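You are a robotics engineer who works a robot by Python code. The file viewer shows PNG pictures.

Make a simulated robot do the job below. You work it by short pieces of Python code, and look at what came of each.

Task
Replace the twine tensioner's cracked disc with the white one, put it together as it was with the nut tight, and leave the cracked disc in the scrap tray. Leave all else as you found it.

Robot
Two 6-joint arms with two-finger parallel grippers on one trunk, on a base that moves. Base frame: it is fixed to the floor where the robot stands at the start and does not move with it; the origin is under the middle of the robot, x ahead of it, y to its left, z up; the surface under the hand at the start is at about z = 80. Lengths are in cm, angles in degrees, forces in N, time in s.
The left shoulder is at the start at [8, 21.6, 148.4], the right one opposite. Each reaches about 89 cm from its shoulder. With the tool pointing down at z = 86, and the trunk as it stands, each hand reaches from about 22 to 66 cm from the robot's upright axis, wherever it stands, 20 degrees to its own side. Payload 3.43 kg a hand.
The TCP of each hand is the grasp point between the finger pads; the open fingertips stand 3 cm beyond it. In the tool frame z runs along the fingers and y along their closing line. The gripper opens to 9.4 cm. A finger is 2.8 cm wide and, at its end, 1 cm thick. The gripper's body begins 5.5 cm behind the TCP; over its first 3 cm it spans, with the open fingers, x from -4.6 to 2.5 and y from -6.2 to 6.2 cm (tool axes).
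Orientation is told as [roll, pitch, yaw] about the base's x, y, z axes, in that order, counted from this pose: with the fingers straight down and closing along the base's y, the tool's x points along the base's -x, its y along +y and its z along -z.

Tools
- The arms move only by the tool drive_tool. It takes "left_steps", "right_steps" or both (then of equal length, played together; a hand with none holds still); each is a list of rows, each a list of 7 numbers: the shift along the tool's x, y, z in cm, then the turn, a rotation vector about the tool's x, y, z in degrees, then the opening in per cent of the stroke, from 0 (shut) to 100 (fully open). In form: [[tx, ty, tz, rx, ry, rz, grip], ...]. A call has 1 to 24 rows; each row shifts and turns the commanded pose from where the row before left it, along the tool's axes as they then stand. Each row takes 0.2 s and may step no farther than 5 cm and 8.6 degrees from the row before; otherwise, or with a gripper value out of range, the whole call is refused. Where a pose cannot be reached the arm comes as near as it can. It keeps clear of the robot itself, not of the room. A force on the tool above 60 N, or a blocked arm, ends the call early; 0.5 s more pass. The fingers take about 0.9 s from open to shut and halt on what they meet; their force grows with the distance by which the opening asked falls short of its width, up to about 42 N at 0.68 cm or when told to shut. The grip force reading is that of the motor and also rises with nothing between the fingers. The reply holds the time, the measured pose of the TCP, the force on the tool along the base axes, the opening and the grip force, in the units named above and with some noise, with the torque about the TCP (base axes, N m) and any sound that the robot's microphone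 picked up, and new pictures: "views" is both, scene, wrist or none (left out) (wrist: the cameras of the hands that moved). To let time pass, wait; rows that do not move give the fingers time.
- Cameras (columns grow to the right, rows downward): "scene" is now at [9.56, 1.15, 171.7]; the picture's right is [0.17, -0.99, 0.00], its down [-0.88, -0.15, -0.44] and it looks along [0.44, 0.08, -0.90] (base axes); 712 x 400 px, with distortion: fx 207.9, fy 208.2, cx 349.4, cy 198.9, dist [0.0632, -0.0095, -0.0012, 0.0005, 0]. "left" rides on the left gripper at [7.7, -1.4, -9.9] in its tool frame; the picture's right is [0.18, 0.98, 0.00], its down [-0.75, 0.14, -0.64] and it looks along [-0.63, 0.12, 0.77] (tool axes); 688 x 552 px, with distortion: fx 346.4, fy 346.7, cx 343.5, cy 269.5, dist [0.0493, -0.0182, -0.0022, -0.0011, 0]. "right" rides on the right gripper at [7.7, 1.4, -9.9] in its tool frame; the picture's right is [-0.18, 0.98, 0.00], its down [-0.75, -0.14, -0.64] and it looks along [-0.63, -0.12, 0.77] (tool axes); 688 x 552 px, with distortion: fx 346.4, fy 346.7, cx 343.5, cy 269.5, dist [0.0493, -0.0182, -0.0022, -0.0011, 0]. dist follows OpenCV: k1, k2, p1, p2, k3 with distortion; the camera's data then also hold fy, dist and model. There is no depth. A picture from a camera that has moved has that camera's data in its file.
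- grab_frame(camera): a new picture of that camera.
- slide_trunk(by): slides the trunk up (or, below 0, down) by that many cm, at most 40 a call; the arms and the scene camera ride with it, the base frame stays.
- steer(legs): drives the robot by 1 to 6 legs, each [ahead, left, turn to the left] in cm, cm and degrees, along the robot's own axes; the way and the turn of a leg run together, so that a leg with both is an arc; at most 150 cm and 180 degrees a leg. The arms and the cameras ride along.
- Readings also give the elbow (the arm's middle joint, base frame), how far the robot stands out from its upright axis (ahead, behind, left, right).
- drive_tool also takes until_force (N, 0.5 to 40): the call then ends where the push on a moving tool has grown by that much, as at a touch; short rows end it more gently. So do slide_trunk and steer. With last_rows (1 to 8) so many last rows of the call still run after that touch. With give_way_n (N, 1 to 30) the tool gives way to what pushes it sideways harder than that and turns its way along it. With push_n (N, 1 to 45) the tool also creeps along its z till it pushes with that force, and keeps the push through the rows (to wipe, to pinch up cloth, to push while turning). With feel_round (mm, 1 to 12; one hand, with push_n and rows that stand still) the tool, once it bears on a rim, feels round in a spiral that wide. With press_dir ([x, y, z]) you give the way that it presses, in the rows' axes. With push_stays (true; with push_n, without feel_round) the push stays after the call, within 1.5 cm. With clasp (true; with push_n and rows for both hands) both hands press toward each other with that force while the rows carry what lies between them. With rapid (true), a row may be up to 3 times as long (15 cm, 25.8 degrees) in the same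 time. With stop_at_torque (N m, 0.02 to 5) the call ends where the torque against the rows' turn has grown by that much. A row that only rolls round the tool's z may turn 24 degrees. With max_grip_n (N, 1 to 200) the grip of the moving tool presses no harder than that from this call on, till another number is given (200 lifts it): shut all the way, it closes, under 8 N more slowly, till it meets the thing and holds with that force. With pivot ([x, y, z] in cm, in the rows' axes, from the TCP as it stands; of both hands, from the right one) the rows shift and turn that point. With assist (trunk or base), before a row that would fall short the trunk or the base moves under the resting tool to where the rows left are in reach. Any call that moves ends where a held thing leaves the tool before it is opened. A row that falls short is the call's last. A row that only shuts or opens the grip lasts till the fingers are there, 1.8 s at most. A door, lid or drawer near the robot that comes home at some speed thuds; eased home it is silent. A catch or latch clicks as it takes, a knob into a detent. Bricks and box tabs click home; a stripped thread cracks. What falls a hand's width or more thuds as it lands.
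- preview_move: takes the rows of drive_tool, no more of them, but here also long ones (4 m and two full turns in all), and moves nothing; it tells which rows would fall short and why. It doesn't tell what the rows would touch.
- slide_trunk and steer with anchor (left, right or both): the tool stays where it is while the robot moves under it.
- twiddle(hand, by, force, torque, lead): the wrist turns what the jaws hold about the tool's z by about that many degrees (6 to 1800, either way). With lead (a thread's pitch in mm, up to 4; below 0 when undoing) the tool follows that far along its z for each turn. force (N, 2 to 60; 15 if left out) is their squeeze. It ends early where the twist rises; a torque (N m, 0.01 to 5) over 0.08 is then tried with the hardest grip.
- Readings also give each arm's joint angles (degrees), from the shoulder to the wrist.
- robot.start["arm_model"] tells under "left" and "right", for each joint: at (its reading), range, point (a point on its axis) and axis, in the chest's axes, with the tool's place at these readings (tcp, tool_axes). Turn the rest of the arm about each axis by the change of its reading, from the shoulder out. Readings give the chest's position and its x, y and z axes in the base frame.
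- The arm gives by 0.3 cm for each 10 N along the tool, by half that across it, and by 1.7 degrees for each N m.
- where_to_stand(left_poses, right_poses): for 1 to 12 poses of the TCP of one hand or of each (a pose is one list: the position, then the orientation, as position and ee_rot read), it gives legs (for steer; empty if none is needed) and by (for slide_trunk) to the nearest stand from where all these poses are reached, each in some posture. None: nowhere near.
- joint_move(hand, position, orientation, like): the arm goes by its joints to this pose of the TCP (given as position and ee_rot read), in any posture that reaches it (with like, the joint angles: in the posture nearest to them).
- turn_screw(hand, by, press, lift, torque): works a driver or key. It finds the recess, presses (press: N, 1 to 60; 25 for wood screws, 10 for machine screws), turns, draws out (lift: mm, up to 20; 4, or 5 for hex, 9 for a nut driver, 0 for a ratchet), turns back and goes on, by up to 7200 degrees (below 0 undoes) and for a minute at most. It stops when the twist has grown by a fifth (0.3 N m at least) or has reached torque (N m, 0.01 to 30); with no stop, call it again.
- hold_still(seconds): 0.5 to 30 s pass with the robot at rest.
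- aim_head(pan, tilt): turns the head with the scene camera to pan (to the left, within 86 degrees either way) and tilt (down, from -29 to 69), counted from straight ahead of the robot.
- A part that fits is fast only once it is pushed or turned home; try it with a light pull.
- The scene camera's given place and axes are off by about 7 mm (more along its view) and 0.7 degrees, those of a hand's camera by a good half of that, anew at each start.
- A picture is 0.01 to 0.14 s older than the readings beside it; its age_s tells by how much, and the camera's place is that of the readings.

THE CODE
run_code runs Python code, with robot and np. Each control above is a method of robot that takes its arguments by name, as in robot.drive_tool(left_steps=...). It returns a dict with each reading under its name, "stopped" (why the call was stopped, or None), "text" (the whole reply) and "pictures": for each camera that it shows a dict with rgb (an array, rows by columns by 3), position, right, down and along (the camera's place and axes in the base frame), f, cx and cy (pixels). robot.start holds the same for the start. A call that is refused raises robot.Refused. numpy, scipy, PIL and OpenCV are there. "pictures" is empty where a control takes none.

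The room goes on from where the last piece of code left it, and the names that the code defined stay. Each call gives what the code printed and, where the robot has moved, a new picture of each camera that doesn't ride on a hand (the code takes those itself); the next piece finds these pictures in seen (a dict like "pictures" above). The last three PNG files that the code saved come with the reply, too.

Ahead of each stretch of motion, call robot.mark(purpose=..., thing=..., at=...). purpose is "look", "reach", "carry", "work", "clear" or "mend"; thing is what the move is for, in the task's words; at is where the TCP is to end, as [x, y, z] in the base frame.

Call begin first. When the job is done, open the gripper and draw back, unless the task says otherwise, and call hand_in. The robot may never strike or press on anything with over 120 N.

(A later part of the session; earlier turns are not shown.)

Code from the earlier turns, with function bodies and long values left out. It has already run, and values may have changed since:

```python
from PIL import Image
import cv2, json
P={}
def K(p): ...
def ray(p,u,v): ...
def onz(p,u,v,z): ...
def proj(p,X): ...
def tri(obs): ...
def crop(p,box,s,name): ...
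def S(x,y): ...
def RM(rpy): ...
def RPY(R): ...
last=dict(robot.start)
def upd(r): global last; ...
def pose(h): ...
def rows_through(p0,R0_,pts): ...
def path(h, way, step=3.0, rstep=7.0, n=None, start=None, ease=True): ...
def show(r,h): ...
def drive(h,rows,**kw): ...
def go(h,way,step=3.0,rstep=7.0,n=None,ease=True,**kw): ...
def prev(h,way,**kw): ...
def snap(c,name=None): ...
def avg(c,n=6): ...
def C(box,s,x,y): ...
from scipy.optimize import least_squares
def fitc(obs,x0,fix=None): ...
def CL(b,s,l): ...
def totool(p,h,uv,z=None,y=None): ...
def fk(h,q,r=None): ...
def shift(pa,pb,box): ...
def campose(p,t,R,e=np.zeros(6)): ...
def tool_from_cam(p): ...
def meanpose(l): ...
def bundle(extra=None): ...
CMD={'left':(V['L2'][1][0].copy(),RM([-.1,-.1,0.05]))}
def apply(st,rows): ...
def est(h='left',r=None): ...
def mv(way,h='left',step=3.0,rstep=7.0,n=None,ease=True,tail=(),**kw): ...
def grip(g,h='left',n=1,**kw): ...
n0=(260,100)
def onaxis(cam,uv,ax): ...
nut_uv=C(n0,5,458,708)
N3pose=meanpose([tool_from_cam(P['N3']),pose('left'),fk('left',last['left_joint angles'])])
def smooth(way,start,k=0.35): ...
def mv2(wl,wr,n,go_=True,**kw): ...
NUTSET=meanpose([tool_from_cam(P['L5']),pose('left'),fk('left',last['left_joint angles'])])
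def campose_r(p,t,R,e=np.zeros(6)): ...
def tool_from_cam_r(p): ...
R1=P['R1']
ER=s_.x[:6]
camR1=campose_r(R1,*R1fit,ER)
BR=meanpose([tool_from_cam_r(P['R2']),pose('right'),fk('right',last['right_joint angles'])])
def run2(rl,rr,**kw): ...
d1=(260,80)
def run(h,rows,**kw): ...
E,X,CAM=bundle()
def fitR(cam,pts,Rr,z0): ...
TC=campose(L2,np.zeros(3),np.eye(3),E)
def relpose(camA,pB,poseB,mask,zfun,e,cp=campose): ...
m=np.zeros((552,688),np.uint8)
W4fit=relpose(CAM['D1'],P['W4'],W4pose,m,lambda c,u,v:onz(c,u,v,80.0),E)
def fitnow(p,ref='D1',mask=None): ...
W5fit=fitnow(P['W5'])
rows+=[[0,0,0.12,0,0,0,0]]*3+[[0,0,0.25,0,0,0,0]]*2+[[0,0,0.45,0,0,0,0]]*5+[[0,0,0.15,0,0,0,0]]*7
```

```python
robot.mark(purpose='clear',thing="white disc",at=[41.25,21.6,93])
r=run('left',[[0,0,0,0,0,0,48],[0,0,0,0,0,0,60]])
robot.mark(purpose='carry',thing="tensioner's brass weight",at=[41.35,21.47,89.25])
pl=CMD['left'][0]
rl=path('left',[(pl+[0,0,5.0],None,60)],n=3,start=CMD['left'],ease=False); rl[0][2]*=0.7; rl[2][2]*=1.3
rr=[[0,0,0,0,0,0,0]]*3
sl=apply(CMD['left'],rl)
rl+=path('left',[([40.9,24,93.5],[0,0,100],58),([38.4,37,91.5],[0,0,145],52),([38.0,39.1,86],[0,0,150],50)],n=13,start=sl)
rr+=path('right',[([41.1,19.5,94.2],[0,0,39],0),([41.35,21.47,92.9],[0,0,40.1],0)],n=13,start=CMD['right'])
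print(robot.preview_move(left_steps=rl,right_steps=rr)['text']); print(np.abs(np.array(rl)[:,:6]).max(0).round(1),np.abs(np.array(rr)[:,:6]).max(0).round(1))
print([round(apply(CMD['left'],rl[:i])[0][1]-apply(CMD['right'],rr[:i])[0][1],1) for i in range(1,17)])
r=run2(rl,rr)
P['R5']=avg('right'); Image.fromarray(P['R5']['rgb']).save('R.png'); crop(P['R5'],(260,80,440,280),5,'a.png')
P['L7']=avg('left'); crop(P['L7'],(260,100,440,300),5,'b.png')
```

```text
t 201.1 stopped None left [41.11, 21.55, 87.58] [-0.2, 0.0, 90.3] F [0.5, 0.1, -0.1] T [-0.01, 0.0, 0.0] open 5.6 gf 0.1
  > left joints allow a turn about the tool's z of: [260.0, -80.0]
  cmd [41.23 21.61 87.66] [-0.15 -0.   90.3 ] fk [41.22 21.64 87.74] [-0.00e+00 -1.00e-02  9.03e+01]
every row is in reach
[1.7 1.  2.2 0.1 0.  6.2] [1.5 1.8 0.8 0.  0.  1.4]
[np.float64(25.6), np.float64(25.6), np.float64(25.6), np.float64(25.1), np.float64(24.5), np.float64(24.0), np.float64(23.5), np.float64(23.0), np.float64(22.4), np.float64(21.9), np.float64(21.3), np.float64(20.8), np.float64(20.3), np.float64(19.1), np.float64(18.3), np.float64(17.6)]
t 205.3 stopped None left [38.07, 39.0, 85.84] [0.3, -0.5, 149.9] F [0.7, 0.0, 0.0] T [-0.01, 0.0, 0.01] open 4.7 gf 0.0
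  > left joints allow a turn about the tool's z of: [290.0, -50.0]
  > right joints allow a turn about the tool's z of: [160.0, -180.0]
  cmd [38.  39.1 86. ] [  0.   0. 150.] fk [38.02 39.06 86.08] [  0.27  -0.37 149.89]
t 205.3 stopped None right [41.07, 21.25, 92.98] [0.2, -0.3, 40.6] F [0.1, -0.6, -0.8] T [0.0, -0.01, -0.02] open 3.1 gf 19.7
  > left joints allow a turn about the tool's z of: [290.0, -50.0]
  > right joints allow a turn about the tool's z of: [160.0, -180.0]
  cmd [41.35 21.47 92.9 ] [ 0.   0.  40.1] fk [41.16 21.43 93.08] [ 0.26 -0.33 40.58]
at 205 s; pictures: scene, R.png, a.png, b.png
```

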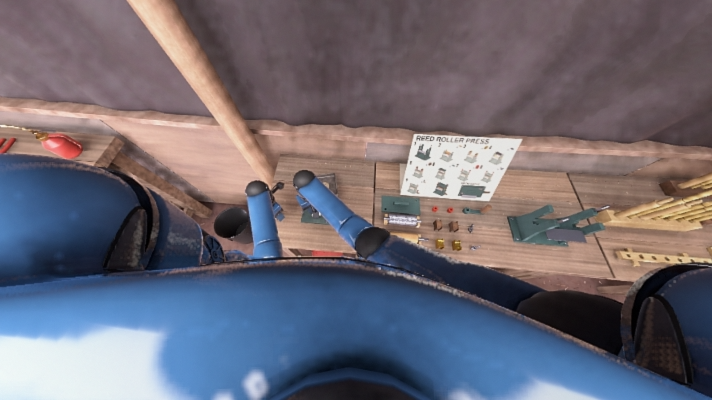

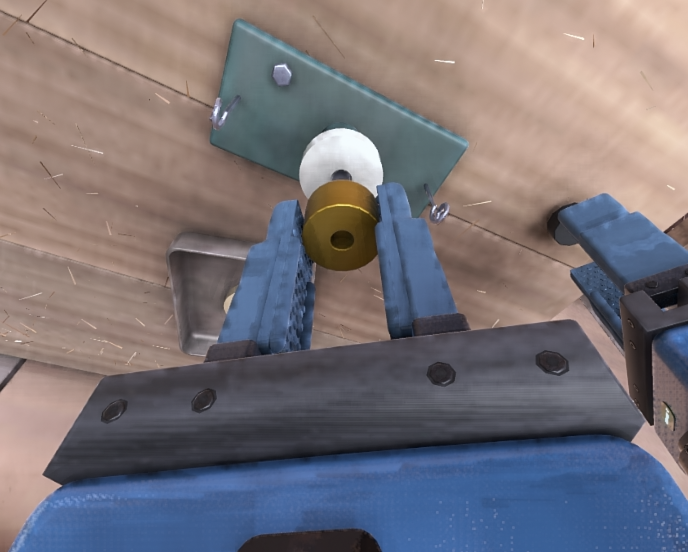

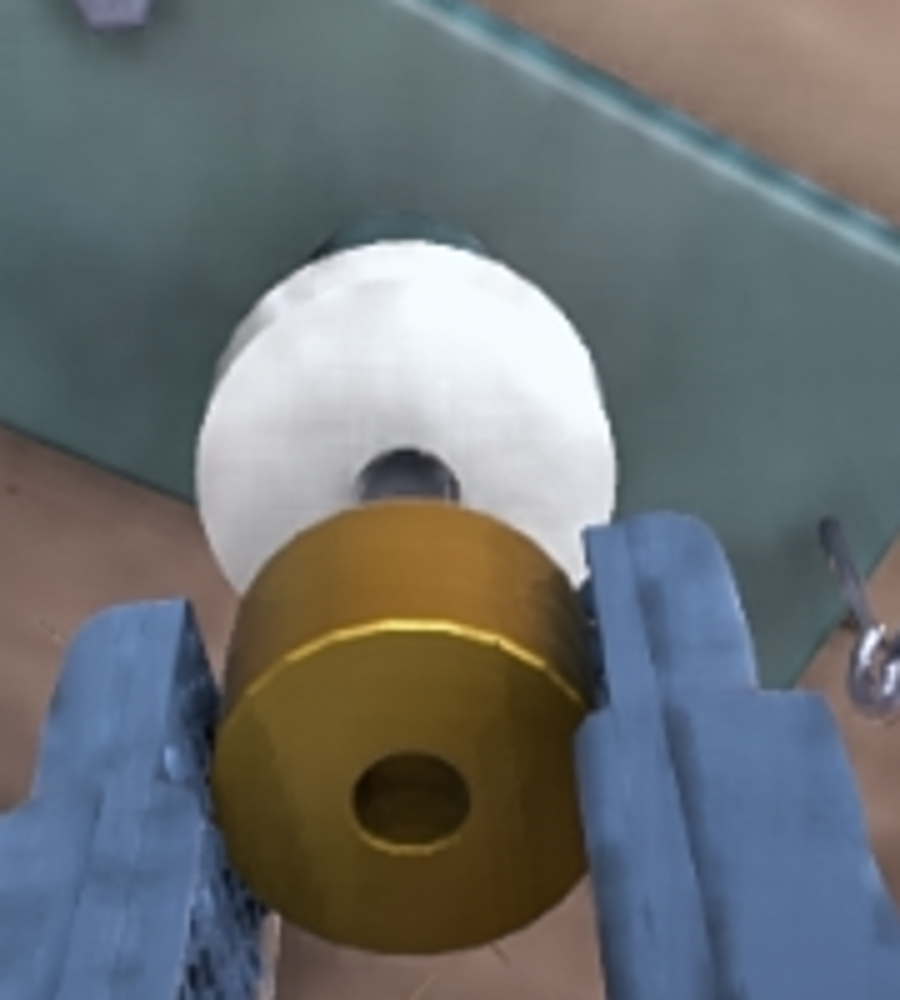

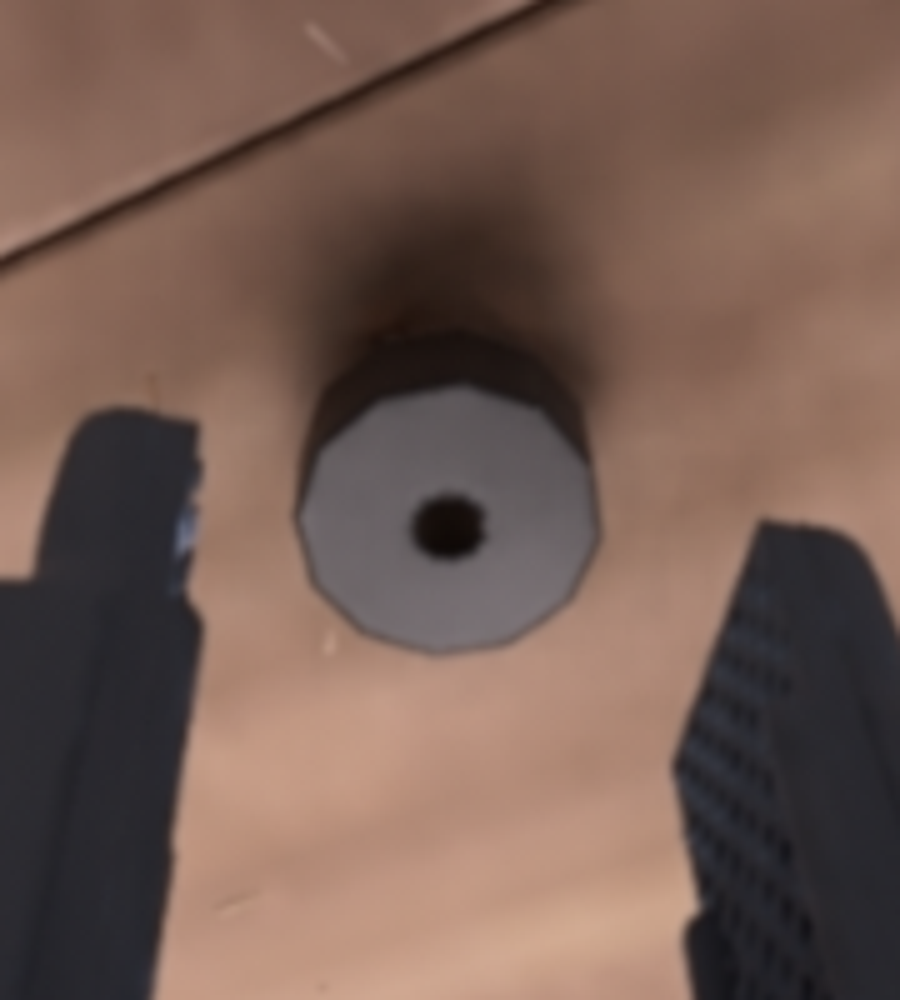

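```python
mr=np.zeros((552,688),np.uint8)
cv2.fillPoly(mr,[np.array([(5,5),(245,5),(222,140),(230,175),(140,185),(50,185),(45,260),(170,270),(150,340),(5,330)])],255)
cv2.fillPoly(mr,[np.array([(290,5),(683,5),(683,170),(545,175),(500,200),(490,130)])],255)
def fitnow_r(p):
    ps=meanpose([tool_from_cam_r(p),pose('right'),fk('right',last['right_joint angles'])])
    return relpose(camR1,p,ps,mr,lambda c,u,v:onz(c,u,v,80.0),ER,cp=campose_r)
R5fit=fitnow_r(P['R5']); print(R5fit[0],RPY(R5fit[1]))
TR=campose_r(R1,np.zeros(3),np.eye(3),ER)
bt=CL(n0,5,[(215,660),(250,590),(320,540),(410,522),(500,542),(580,605),(585,775),(510,835),(410,856),(310,835)])
print(fitR(TR,bt,1.55,1.6),fitR(TR,bt,1.57,1.6),fitR(TR,bt,1.6,1.6), onz(TR,*C(n0,5,412,700),1.6))
BH=onz(TR,*C(n0,5,412,700),1.6); 
print('stud in tool at pick', onz(TR,*C(n0,5,411,790),89.26-88.87), BR[1].T@(np.r_[41.28,21.4,87.66]-BR[0]))
print('brass bottom centre',R5fit[0]+R5fit[1]@np.r_[BH[:2],3.55])
cR5=campose_r(P['R5'],*R5fit,ER)
print('bolt2',proj(cR5,X['bolt2']), 'white hole',onz(cR5,*C(d1,5,409,490),85.68))
wd=CL(d1,5,[(235,590),(205,530),(196,465),(215,395),(616,470),(610,520),(604,405)])
for z in (85.5,85.6,85.7):
    def f(x): return [np.hypot(*(onz(cR5,*uv,z)[:2]-x[:2]))-2.18 for uv in wd]
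    print(z,least_squares(f,[41.3,21.4]).x.round(2))
```

```text
n 85 med res px 0.3484443110619253 d [-0.02  0.07 -0.07 -0.06  0.01 -0.05]
[41.05848452 21.40890975 92.95545179] [ 0.19641986 -0.25788018 40.54689879]
(array([ 0.14, -0.01,  1.38]), np.float64(0.02)) (array([ 0.04, -0.03,  1.52]), np.float64(0.02)) (array([-0.11, -0.06,  1.74]), np.float64(0.02)) [ 0.01171952 -0.02293291  1.6       ]
stud in tool at pick [ 0.0540409  -0.02056283  0.39      ] [ 0.12323881 -0.00384811  1.60018257]
brass bottom centre [41.06871727 21.40349994 89.40537724]
bolt2 [[281.61199907  74.86373704]] white hole [41.13937586 21.41832819 85.68      ]
85.5 [41.23 21.44]
85.6 [41.2  21.42]
85.7 [41.16 21.4 ]
at 205 s; pictures: none, as the robot has not moved
```

```python
CMD['right']=R5fit
rows=path('right',[(R5fit[0]+[0.12,-0.02,-0.3],[0.1,-0.15,40.4],0)],n=2,start=CMD['right'])
rows+=[[0,0,0.15,0,0,0,0]]*3+[[0,0,0.25,0,0,0,0]]*4+[[0,0,0.4,0,0,0,0]]*4+[[0,0,0.15,0,0,0,0]]*6
r=run('right',rows,until_force=4)
P['R6']=avg('right'); crop(P['R6'],(260,100,440,300),5,'a.png')
R6fit=fitnow_r(P['R6']); print(R6fit[0],RPY(R6fit[1]),'brass bottom centre',R6fit[0]+R6fit[1]@np.r_[0.04,-0.02,3.55])
```

```text
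t 207.9 stopped stopped in row 11 (right hand): the force on the tool changed by as much as was asked; the commanded pose now lies on the row's line, as far along as the tool got right [41.32, 21.54, 91.49] [0.2, -0.3, 40.6] F [0.7, -0.6, -1.1] T [0.0, 0.0, -0.02] open 3.1 gf 20.5
  > right joints allow a turn about the tool's z of: [160.0, -180.0]
  > stopped in row 11 (right hand): the force on the tool changed by as much as was asked; the commanded pose now lies on the row's line, as far along as the tool got
  cmd [41.33 21.5  91.48] [ 0.23 -0.25 40.54] fk [41.34 21.46 91.47] [ 0.25 -0.21 40.48]
n 75 med res px 0.3242295698876063 d [-0.03  0.01 -0.04  0.07  0.04 -0.02]
[41.28309485 21.50142827 91.44021238] [ 0.29127604 -0.31796257 40.54435275] brass bottom centre [41.26893923 21.48674974 87.88998927]
at 208 s; pictures: scene, a.png
```

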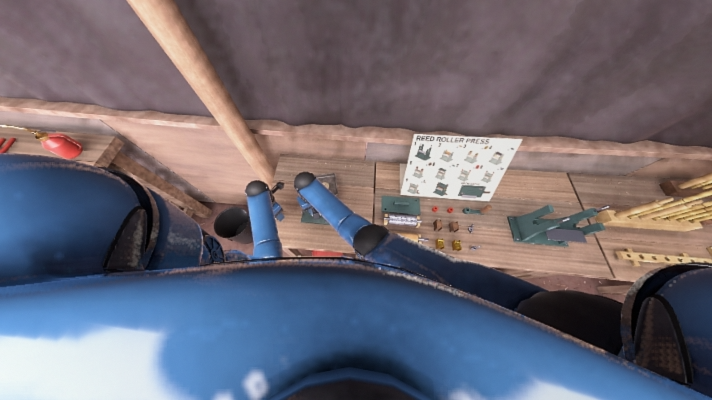

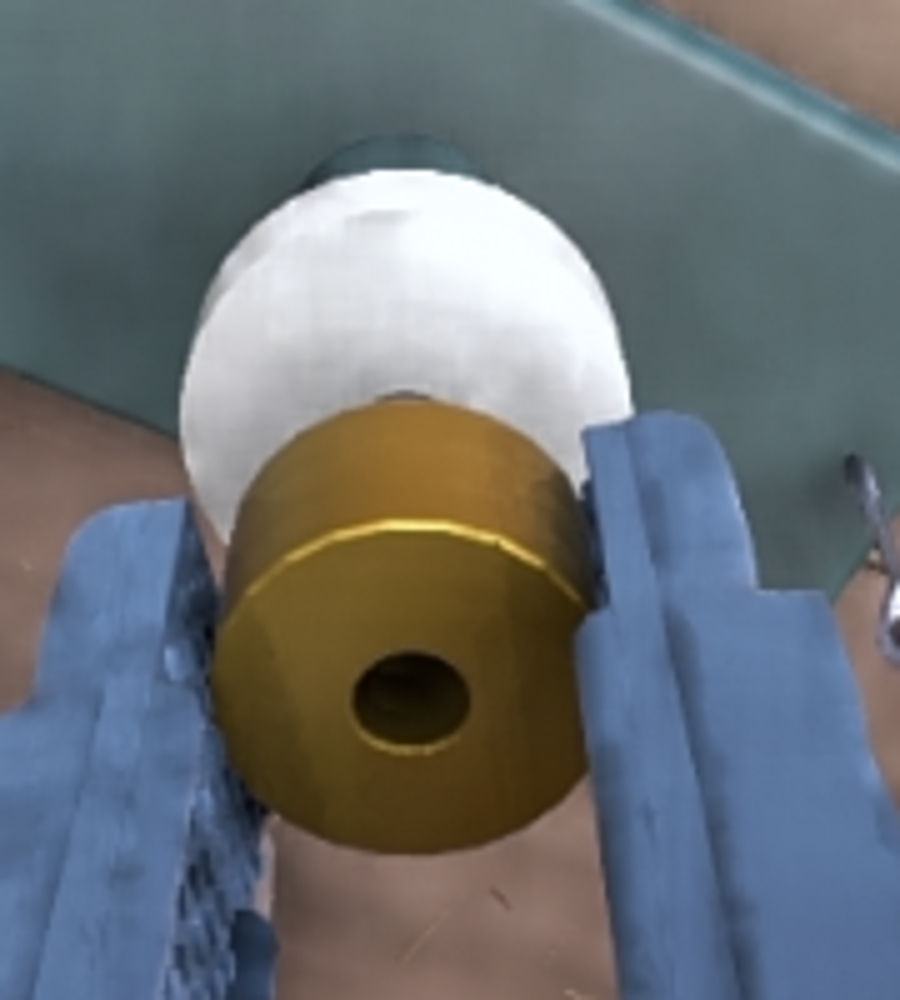

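```python
CMD['right']=R6fit
rows=path('right',[(R6fit[0]+[-0.02,-0.14,0.04],None,0)],n=1,start=CMD['right'])
rows+=[[0,0,0.12,0,0,0,0]]*3+[[0,0,0.3,0,0,0,0]]*5+[[0,0,0.13,0,0,0,0]]*7
r=run('right',rows,until_force=5)
P['R7']=avg('right'); crop(P['R7'],(260,100,440,300),5,'a.png')
```

```text
t 211.5 stopped stopped in row 15 (right hand): the force on the tool changed by as much as was asked; the commanded pose now lies on the row's line, as far along as the tool got right [41.27, 21.43, 89.19] [-0.1, -0.1, 40.6] F [0.0, -0.6, 0.3] T [0.03, 0.04, 0.0] open 3.1 gf 20.7
  > right joints allow a turn about the tool's z of: [160.0, -180.0]
  > stopped in row 15 (right hand): the force on the tool changed by as much as was asked; the commanded pose now lies on the row's line, as far along as the tool got
  cmd [41.31 21.43 89.22] [-0.09 -0.11 40.56] fk [41.34 21.44 89.24] [-0.08 -0.12 40.53]
at 212 s; pictures: scene, a.png
```

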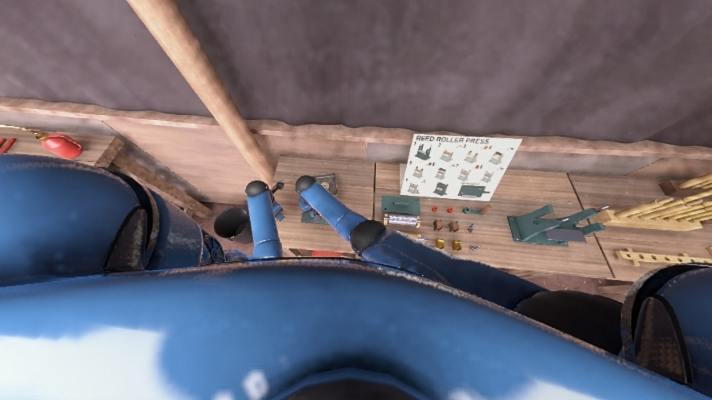

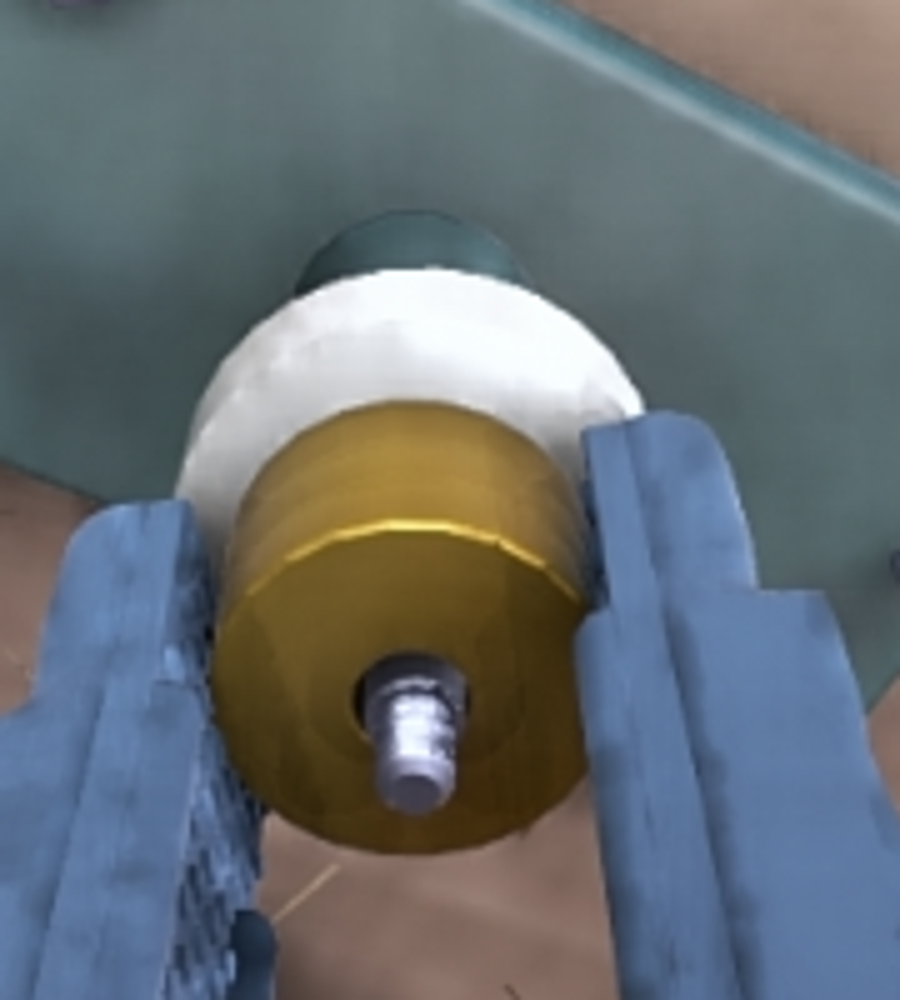

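```python
L7=avg('left'); L7pose=meanpose([tool_from_cam(L7),tool_from_cam(P['L7']),pose('left'),fk('left',last['left_joint angles'])]); print(L7pose[0],RPY(L7pose[1]),shift(P['L7'],L7,(310,160,390,240)))
nt=CL(n0,5,[(296,517),(318,452),(380,400),(465,383),(543,407),(590,465),(601,537),(572,602),(512,645),(435,656),(362,633),(313,582)])
nt6=CL(n0,5,[(285,700),(310,630),(380,574),(475,557),(563,580),(618,640),(634,715),(600,785),(530,830),(445,843),(362,822),(305,768)])
f7=fitR(TC,nt,1.5,4.3); f6=fitR(TC,nt6,1.5,1.5); print(f7,f6)
h7=onz(TC,*C(n0,5,449,527),L7pose[0][2]-81.62); print(h7)
NUTW=L7pose[0]+L7pose[1]@h7; print(NUTW, NUTSET[0]+NUTSET[1]@onz(TC,*C(n0,5,459,710),1.55))
robot.mark(purpose='clear',thing="tensioner's brass weight",at=[42,-3,97])
r=run('right',[[0,0,0,0,0,0,38],[0,0,0,0,0,0,52]])
CMD['left']=L7pose
pr=CMD['right'][0]
rr=path('right',[(pr+[0,0,4.2],None,52),([41.4,18,95],[0,0,37],56),([42,-3,97],[0,0,10],70)],n=12,start=CMD['right'])
rl=path('left',[([NUTW[0],NUTW[1],83.25],[0,0,150],48)],n=5,start=CMD['left'])
rl+=[[0,0,0,0,0,0,48]]*0
rl=[[0,0,0,0,0,0,50]]*2+rl+[[0,0,0,0,0,0,0]]*5
print(np.round(rr[:3],1))
r=run2(rl,rr,max_grip_n=20)
P['L8']=avg('left'); crop(P['L8'],(260,100,440,300),5,'b.png')
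P['R8']=avg('right'); Image.fromarray(P['R8']['rgb']).save('R.png')
```

```text
[38.00273242 38.99985817 86.01102584] [  0.22337083  -0.3898955  149.8338453 ] [-0.2957798  -0.17741214]
(array([-0.26,  0.04,  4.88]), np.float64(0.02)) (array([-0.4 ,  0.11,  2.03]), np.float64(0.02))
[ 0.01852243 -0.03381222  4.39102584]
[38.00130014 39.01999886 81.61987718] [37.91771116 39.13038695 81.63413461]
t 212.9 stopped None right [41.3, 21.44, 89.21] [-0.1, -0.1, 40.6] F [-0.8, -0.5, 0.3] T [0.02, 0.01, 0.03] open 4.91 gf 0.1
  > right joints allow a turn about the tool's z of: [160.0, -180.0]
  cmd [41.31 21.43 89.22] [-0.09 -0.11 40.56] fk [41.34 21.43 89.24] [-1.000e-01 -1.000e-02  4.053e+01]
[[-0.  -0.  -1.8  0.   0.   0.  52. ]
 [-0.  -0.  -2.1  0.   0.   0.  52. ]
 [ 1.2 -1.5 -1.2 -0.   0.1  2.  54.2]]
t 215.8 stopped None left [37.82, 39.08, 83.36] [0.2, 0.1, 149.9] F [-0.7, -0.3, 0.2] T [-0.03, 0.0, -0.02] open 2.91 gf 12.7
  > left joints allow a turn about the tool's z of: [290.0, -50.0]
  > right joints allow a turn about the tool's z of: [150.0, -190.0]
  cmd [38.   39.02 83.25] [  0.   0. 150.] fk [38.01 39.1  83.43] [1.2000e-01 4.0000e-02 1.4981e+02]
t 215.8 stopped None right [41.96, -3.17, 97.02] [0.3, 0.0, 9.9] F [-0.4, 0.1, 1.0] T [0.01, -0.01, 0.01] open 6.58 gf 0.1
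  > left joints allow a turn about the tool's z of: [290.0, -50.0]
  > right joints allow a turn about the tool's z of: [150.0, -190.0]
  cmd [42. -3. 97.] [ 0.  0. 10.] fk [42.02 -3.08 97.07] [ 0.31 -0.01  9.88]
at 216 s; pictures: scene, b.png, R.png
```

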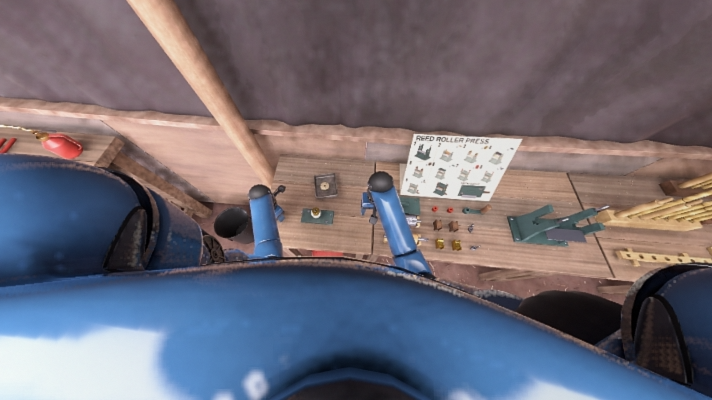

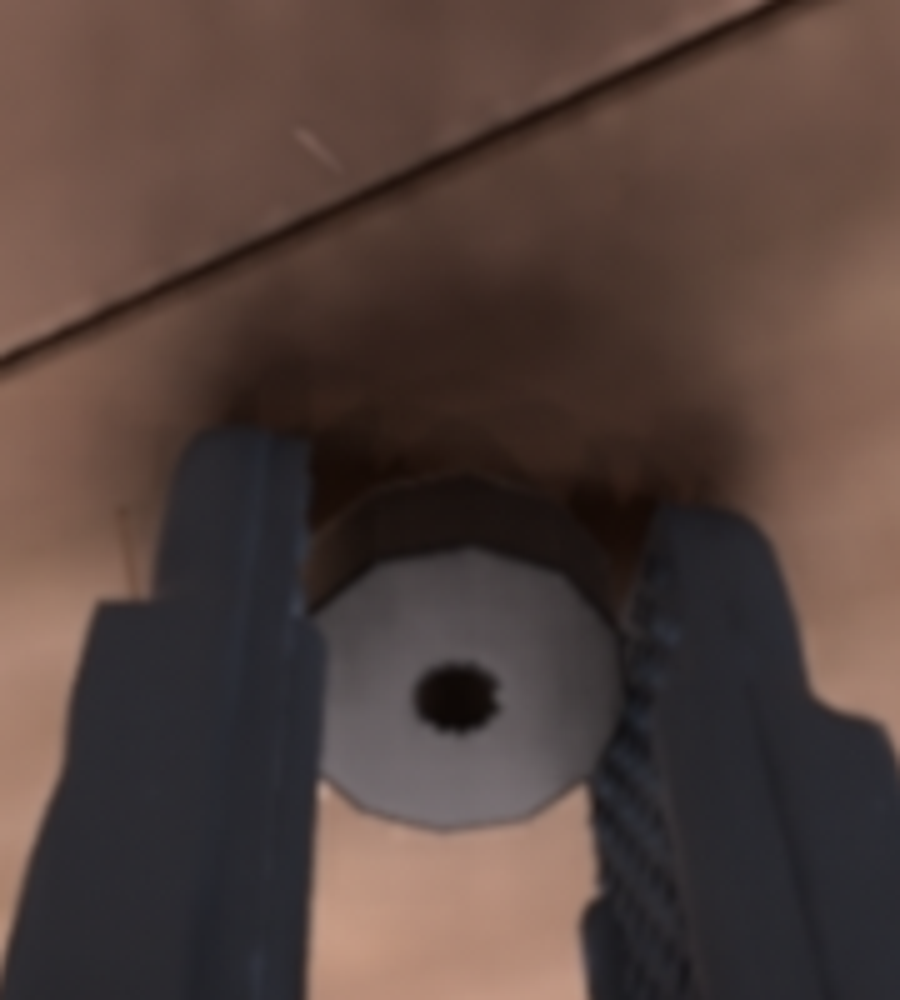

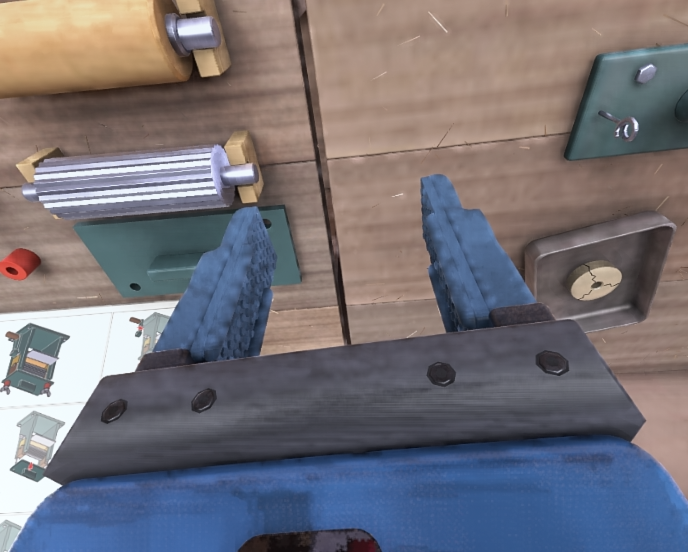

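```python
NH=onz(TC,*C(n0,5,457,697),1.72); print(NH)
robot.mark(purpose='carry',thing="tensioner's nut",at=[41.3,21.4,92])
Rt=RM([0,0,150]); tgt=np.r_[41.28,21.40,92.65]-Rt@np.r_[NH[:2],0]; print(tgt)
pl=CMD['left'][0]
r=mv([(pl+[0,-0.3,4.0],None,0),([39,34,92.5],None,0),([41.1,22.6,94.0],None,0),([tgt[0],tgt[1],93.5],None,0),(tgt,[0,0,150],0)],n=14)
P['N4']=avg('left'); Image.fromarray(P['N4']['rgb']).save('L.png'); crop(P['N4'],(260,100,440,300),5,'a.png')
mn=np.zeros((552,688),np.uint8)
cv2.fillPoly(mn,[np.array([(5,5),(600,5),(680,60),(680,210),(490,262),(495,170),(490,20),(440,20),(200,140),(220,240),(150,300),(5,225)])],255)
N4fit=fitnow(P['N4'],'N2',mn); print(N4fit[0],RPY(N4fit[1]),'nut bottom centre',N4fit[0]+N4fit[1]@np.r_[NH[:2],3.35])
c4=campose(P['N4'],*N4fit,E); print(proj(c4,[X['bolt1'],X['bolt2']]))
```

```text
[-0.06555616  0.00959681  1.72      ]
[41.3415717 21.375533  92.65     ]
t 219.0 stopped None left [41.32, 21.36, 92.45] [0.2, 0.1, 149.9] F [-0.6, -0.1, -0.3] T [-0.01, -0.01, -0.05] open 2.88 gf 20.2
  > left joints allow a turn about the tool's z of: [320.0, -20.0]
  cmd [41.34 21.38 92.65] [  0.   0. 150.] fk [41.44 21.43 92.67] [1.7000e-01 9.0000e-02 1.4997e+02]
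n 43 med res px 0.2599276508103401 d [ 0.08 -0.04  0.08  0.01  0.04 -0.09]
[41.48411098 21.34476331 92.65267662] [2.01962395e-01 2.85166337e-02 1.49850900e+02] nut bottom centre [41.41811414 21.3583421  89.30269905]
[[268.47433925 149.10883477]
 [425.81609826 154.48386294]]
at 219 s; pictures: scene, L.png, a.png
```

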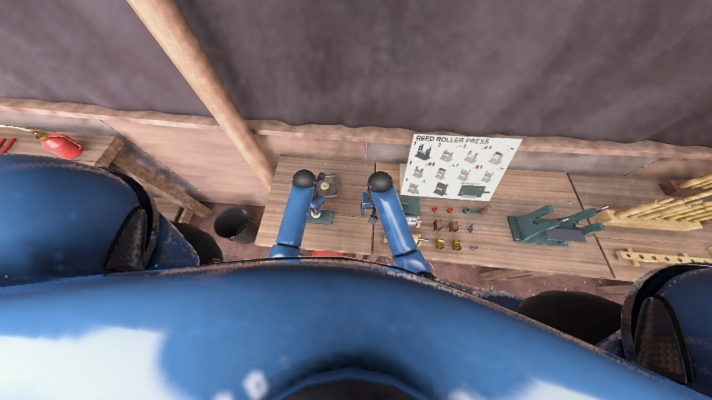

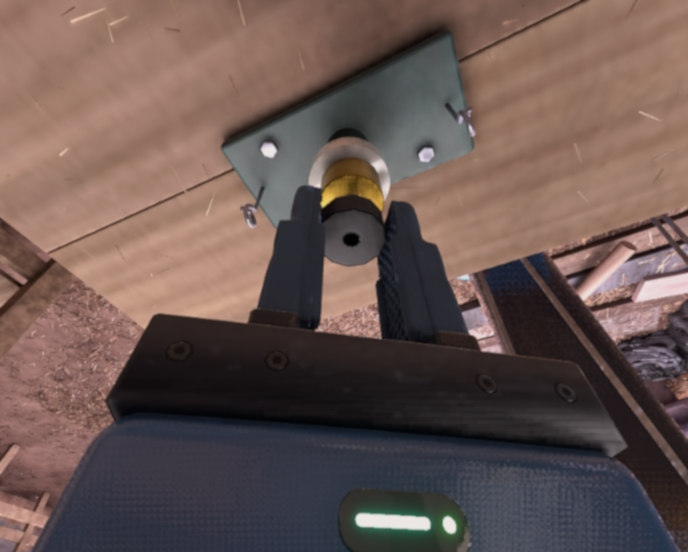

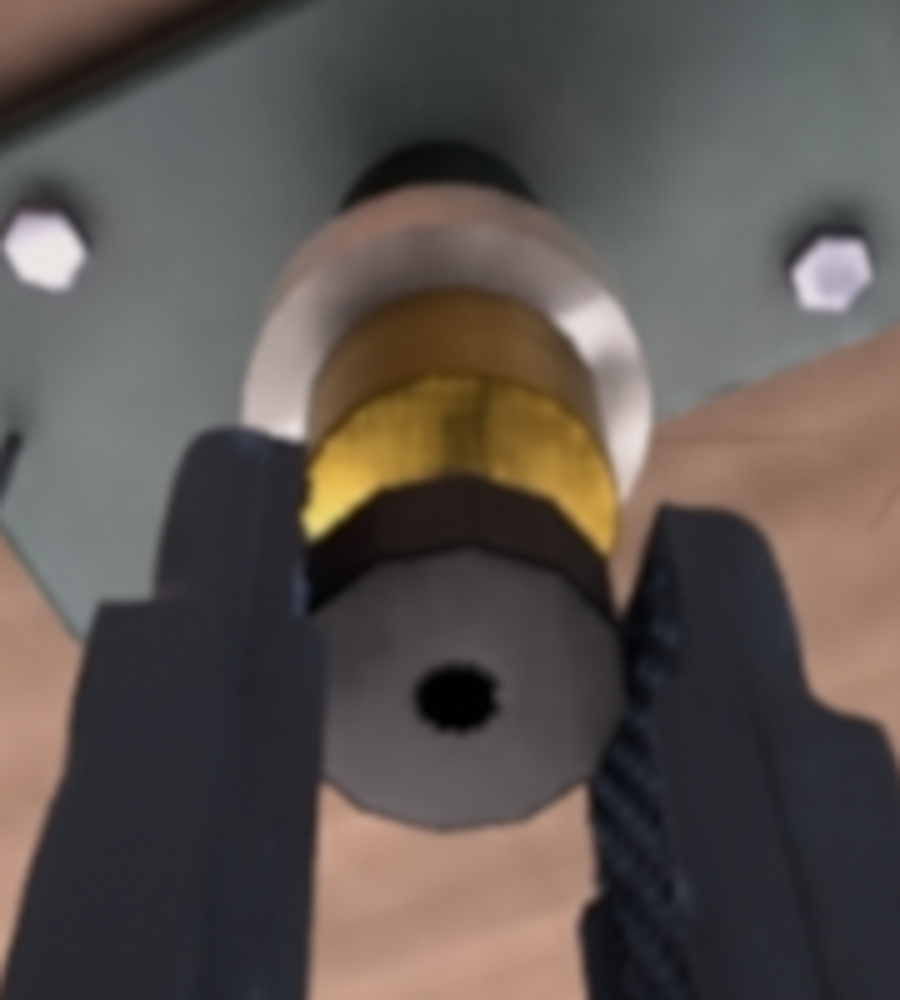

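```python
N3fit=relpose(CAM['N2'],P['N3'],N3pose,mn,lambda c,u,v:onz(c,u,v,80.0),E)
print('when it came off',N3fit[0]+N3fit[1]@np.r_[onz(TC,*nut_uv,1.55)[:2],3.18])
CMD['left']=N4fit
rows=path('left',[(N4fit[0]+[-0.12,0.03,-0.2],[0.1,0,150],0)],n=2,start=CMD['left'])
rows+=[[0,0,0.1,0,0,0,0]]*9
r=run('left',rows,until_force=4)
P['N5']=avg('left'); crop(P['N5'],(260,100,440,300),5,'a.png')
N5fit=fitnow(P['N5'],'N2',mn); print(N5fit[0],RPY(N5fit[1]),'nut bottom centre',N5fit[0]+N5fit[1]@np.r_[NH[:2],3.35])
```

```text
n 43 med res px 0.23512987427903909 d [ 0.04  0.01  0.01 -0.02  0.05 -0.04]
when it came off [41.36092532 21.3521227  89.16926103]
t 221.6 stopped stopped in row 11 (left hand): the force on the tool changed by as much as was asked; the commanded pose now lies on the row's line, as far along as the tool got left [41.32, 21.49, 91.86] [0.2, 0.1, 149.9] F [0.7, 0.2, 0.5] T [-0.02, 0.02, -0.03] open 2.88 gf 19.1
  > left joints allow a turn about the tool's z of: [320.0, -20.0]
  > stopped in row 11 (left hand): the force on the tool changed by as much as was asked; the commanded pose now lies on the row's line, as far along as the tool got
  cmd [41.3  21.47 91.9 ] [2.1000e-01 6.0000e-02 1.4989e+02] fk [41.28 21.44 91.95] [2.2000e-01 2.0000e-02 1.4987e+02]
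n 43 med res px 0.1953283341753007 d [-0.01 -0.08  0.09 -0.02 -0.04 -0.02]
[41.33156161 21.35342898 91.9578486 ] [2.08931376e-01 8.73211428e-02 1.49849590e+02] nut bottom centre [41.26833349 21.36493003 88.60780984]
at 222 s; pictures: scene, a.png
```

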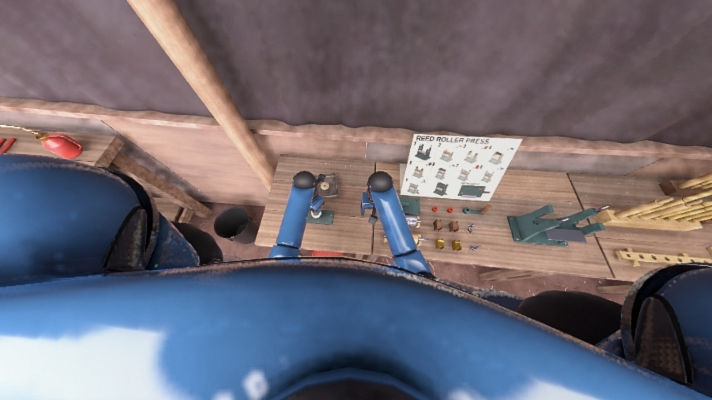

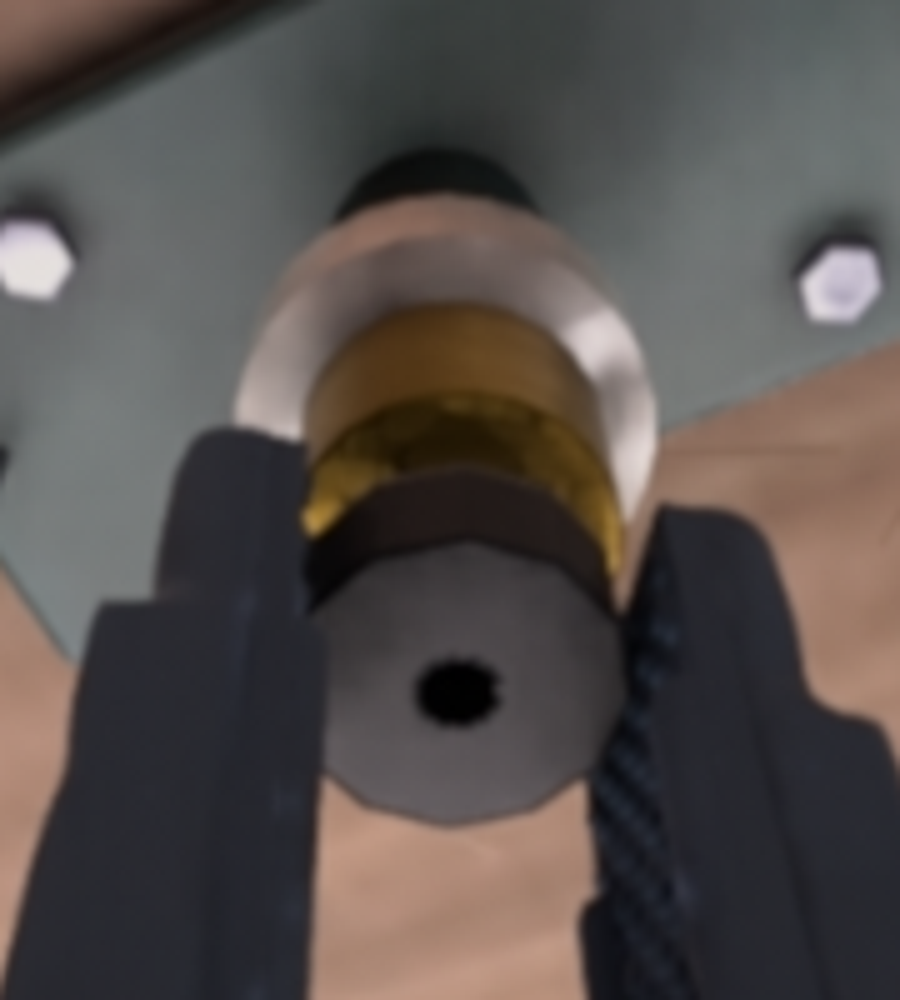

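```python
robot.mark(purpose='work',thing="tensioner's nut",at=[41.3,21.4,91.3])
rows=[[0,0,0,0,0,a_,0] for a_ in [6,12]+[18]*14+[12,6]]
r=drive('left',rows,push_n=4,stop_at_torque=0.25); print(est())
P['N6']=avg('left'); Image.fromarray(P['N6']['rgb']).save('L.png'); crop(P['N6'],(260,100,440,300),5,'a.png')
```

```text
t 225.6 stopped None left [41.28, 21.29, 91.88] [0.2, 0.0, -137.7] F [2.2, 1.7, 5.7] T [0.03, 0.06, 0.03] open 2.84 gf 19.8
  > left joints allow a turn about the tool's z of: [30.0, -310.0]
(array([41.25, 21.45, 91.85]), array([ 2.1000e-01,  1.0000e-01, -1.3761e+02]))
at 226 s; pictures: scene, L.png, a.png
```

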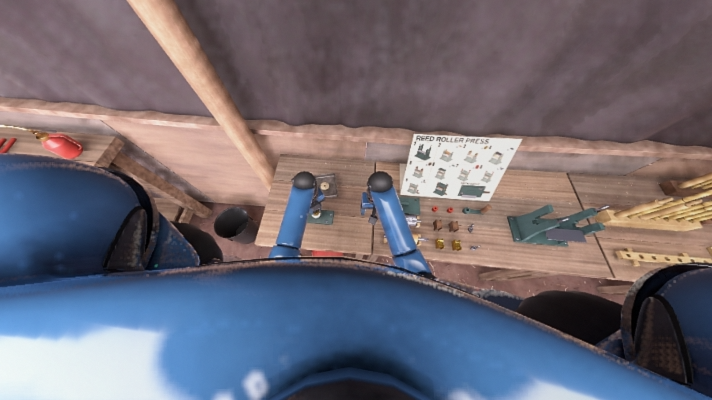

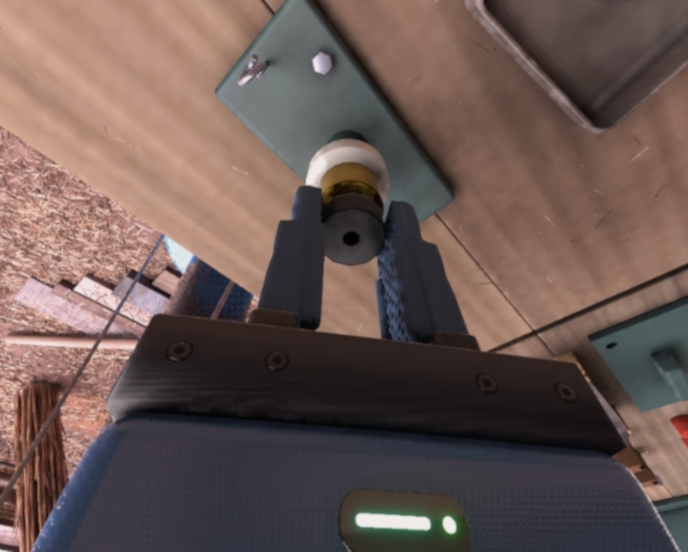

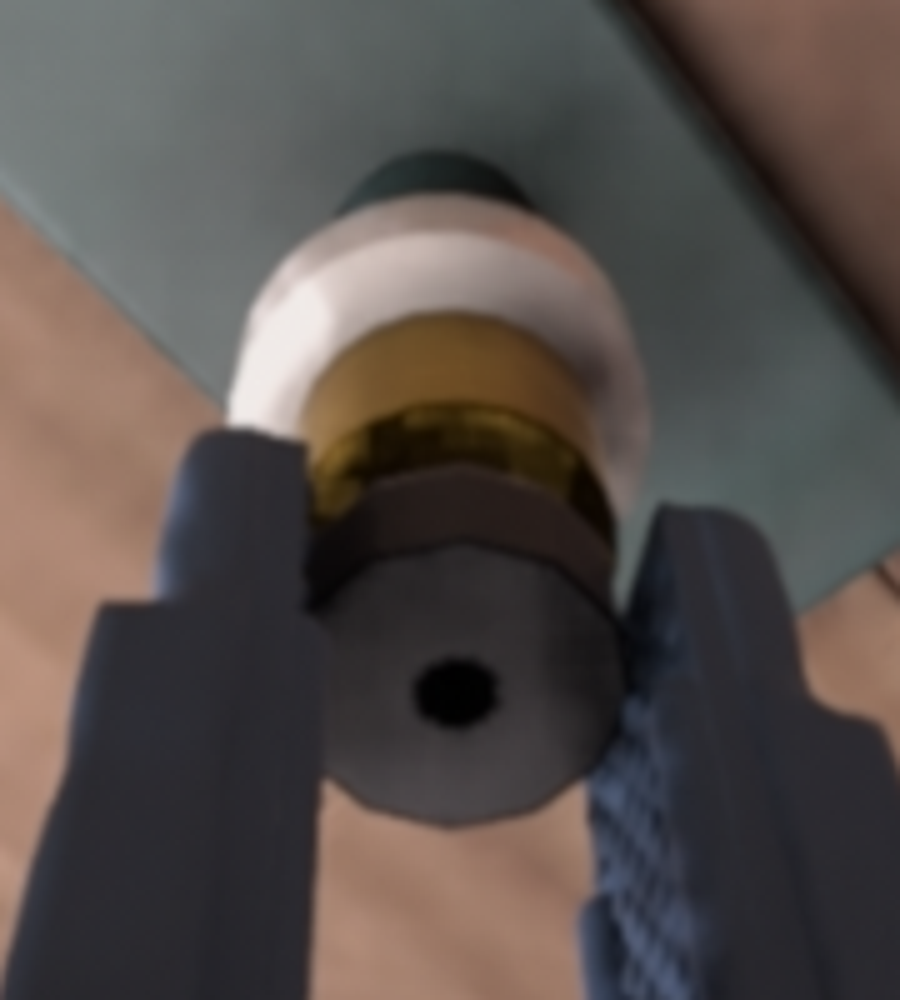

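```python
r=drive('left',[[0,0,-0.1,0,0,0,0]]*3+[[0,0,0,0,0,0,0]]*2); print(est())
```

```text
t 226.6 stopped None left [41.28, 21.29, 91.88] [0.2, 0.0, -137.7] F [4.1, 0.0, -2.4] T [0.03, -0.07, 0.04] open 2.84 gf 19.3
  > left joints allow a turn about the tool's z of: [30.0, -310.0]
(array([41.21, 21.33, 91.85]), array([ 1.9000e-01,  6.0000e-02, -1.3771e+02]))
at 227 s; pictures: scene
```

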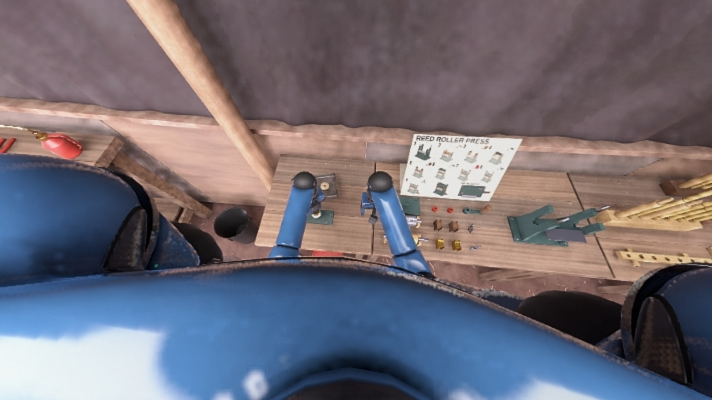

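```python
robot.mark(purpose='work',thing="tensioner's nut",at=[41.3,21.4,91.3])
r=upd(robot.twiddle(hand='left',by=1800,force=15,torque=0.6,lead=1.25)); show(r,'left'); print(est())
P['N7']=avg('left'); Image.fromarray(P['N7']['rgb']).save('L.png'); crop(P['N7'],(260,100,440,300),5,'a.png')
```

```text
t 285.2 stopped None left [41.33, 21.46, 91.6] [0.9, -0.5, -148.3] F [-0.6, 0.2, -1.0] T [-0.02, 0.0, -0.01] open 4.46 gf 0.0
  > fingers rolled: 910.0
  > strokes: 6
(array([41.37, 21.48, 91.6 ]), array([   0.95,   -0.34, -148.22]))
at 285 s; pictures: scene, L.png, a.png
```

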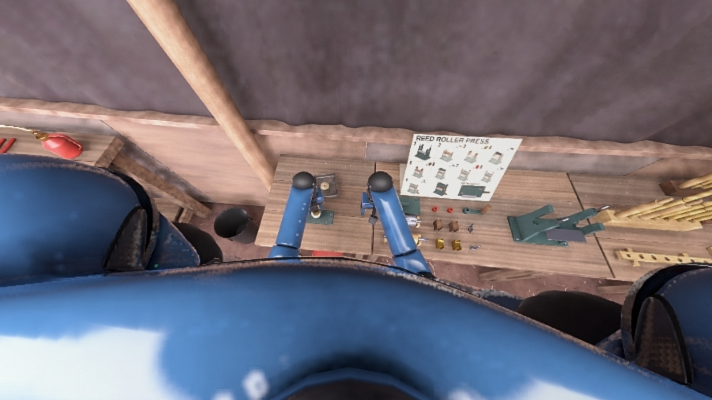

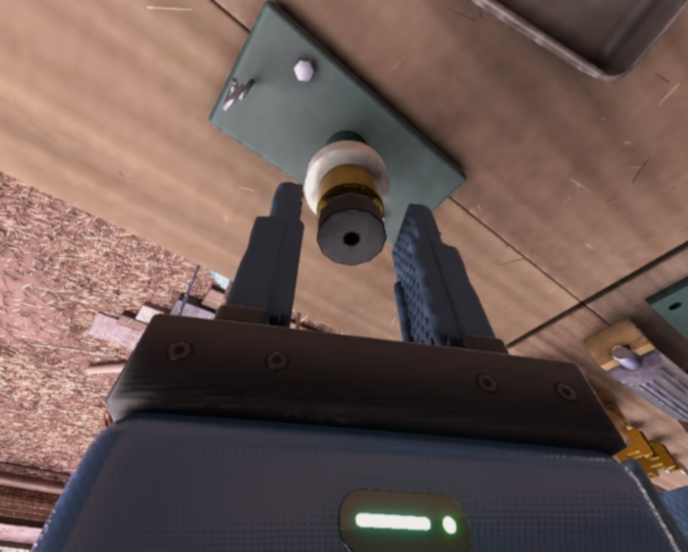

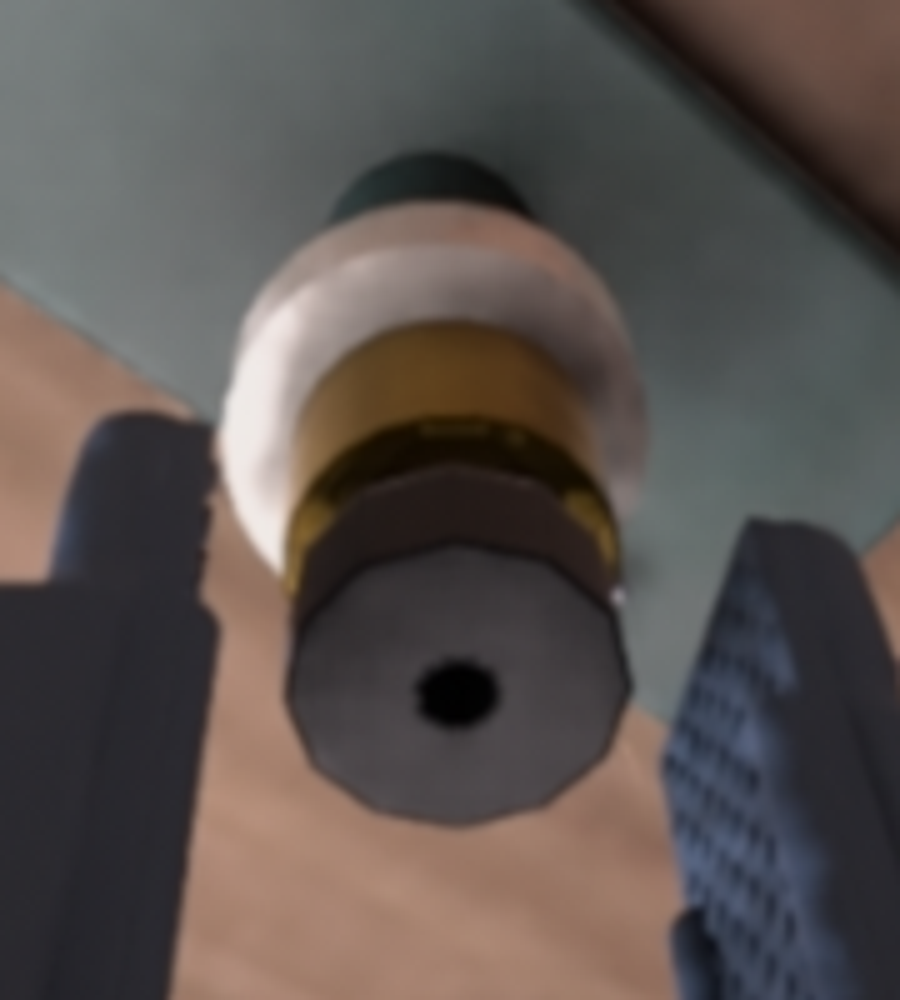

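```python
r=upd(robot.twiddle(hand='left',by=1800,force=15,torque=0.6,lead=1.25)); show(r,'left'); print(est())
P['N8']=avg('left'); Image.fromarray(P['N8']['rgb']).save('L.png'); crop(P['N8'],(260,100,440,300),5,'a.png')
```

```text
t 344.3 stopped the twist at the wrist rose to the torque asked for left [41.23, 21.31, 91.24] [0.4, -1.1, -141.2] F [0.5, -0.3, 0.4] T [-0.03, -0.03, 0.0] open 4.47 gf 0.1
  > fingers rolled: 707.0
  > strokes: 6
  > stopped: the twist at the wrist rose to the torque asked for
(array([41.34, 21.49, 91.17]), array([   0.4 ,   -1.08, -141.12]))
at 344 s; pictures: scene, L.png, a.png
```

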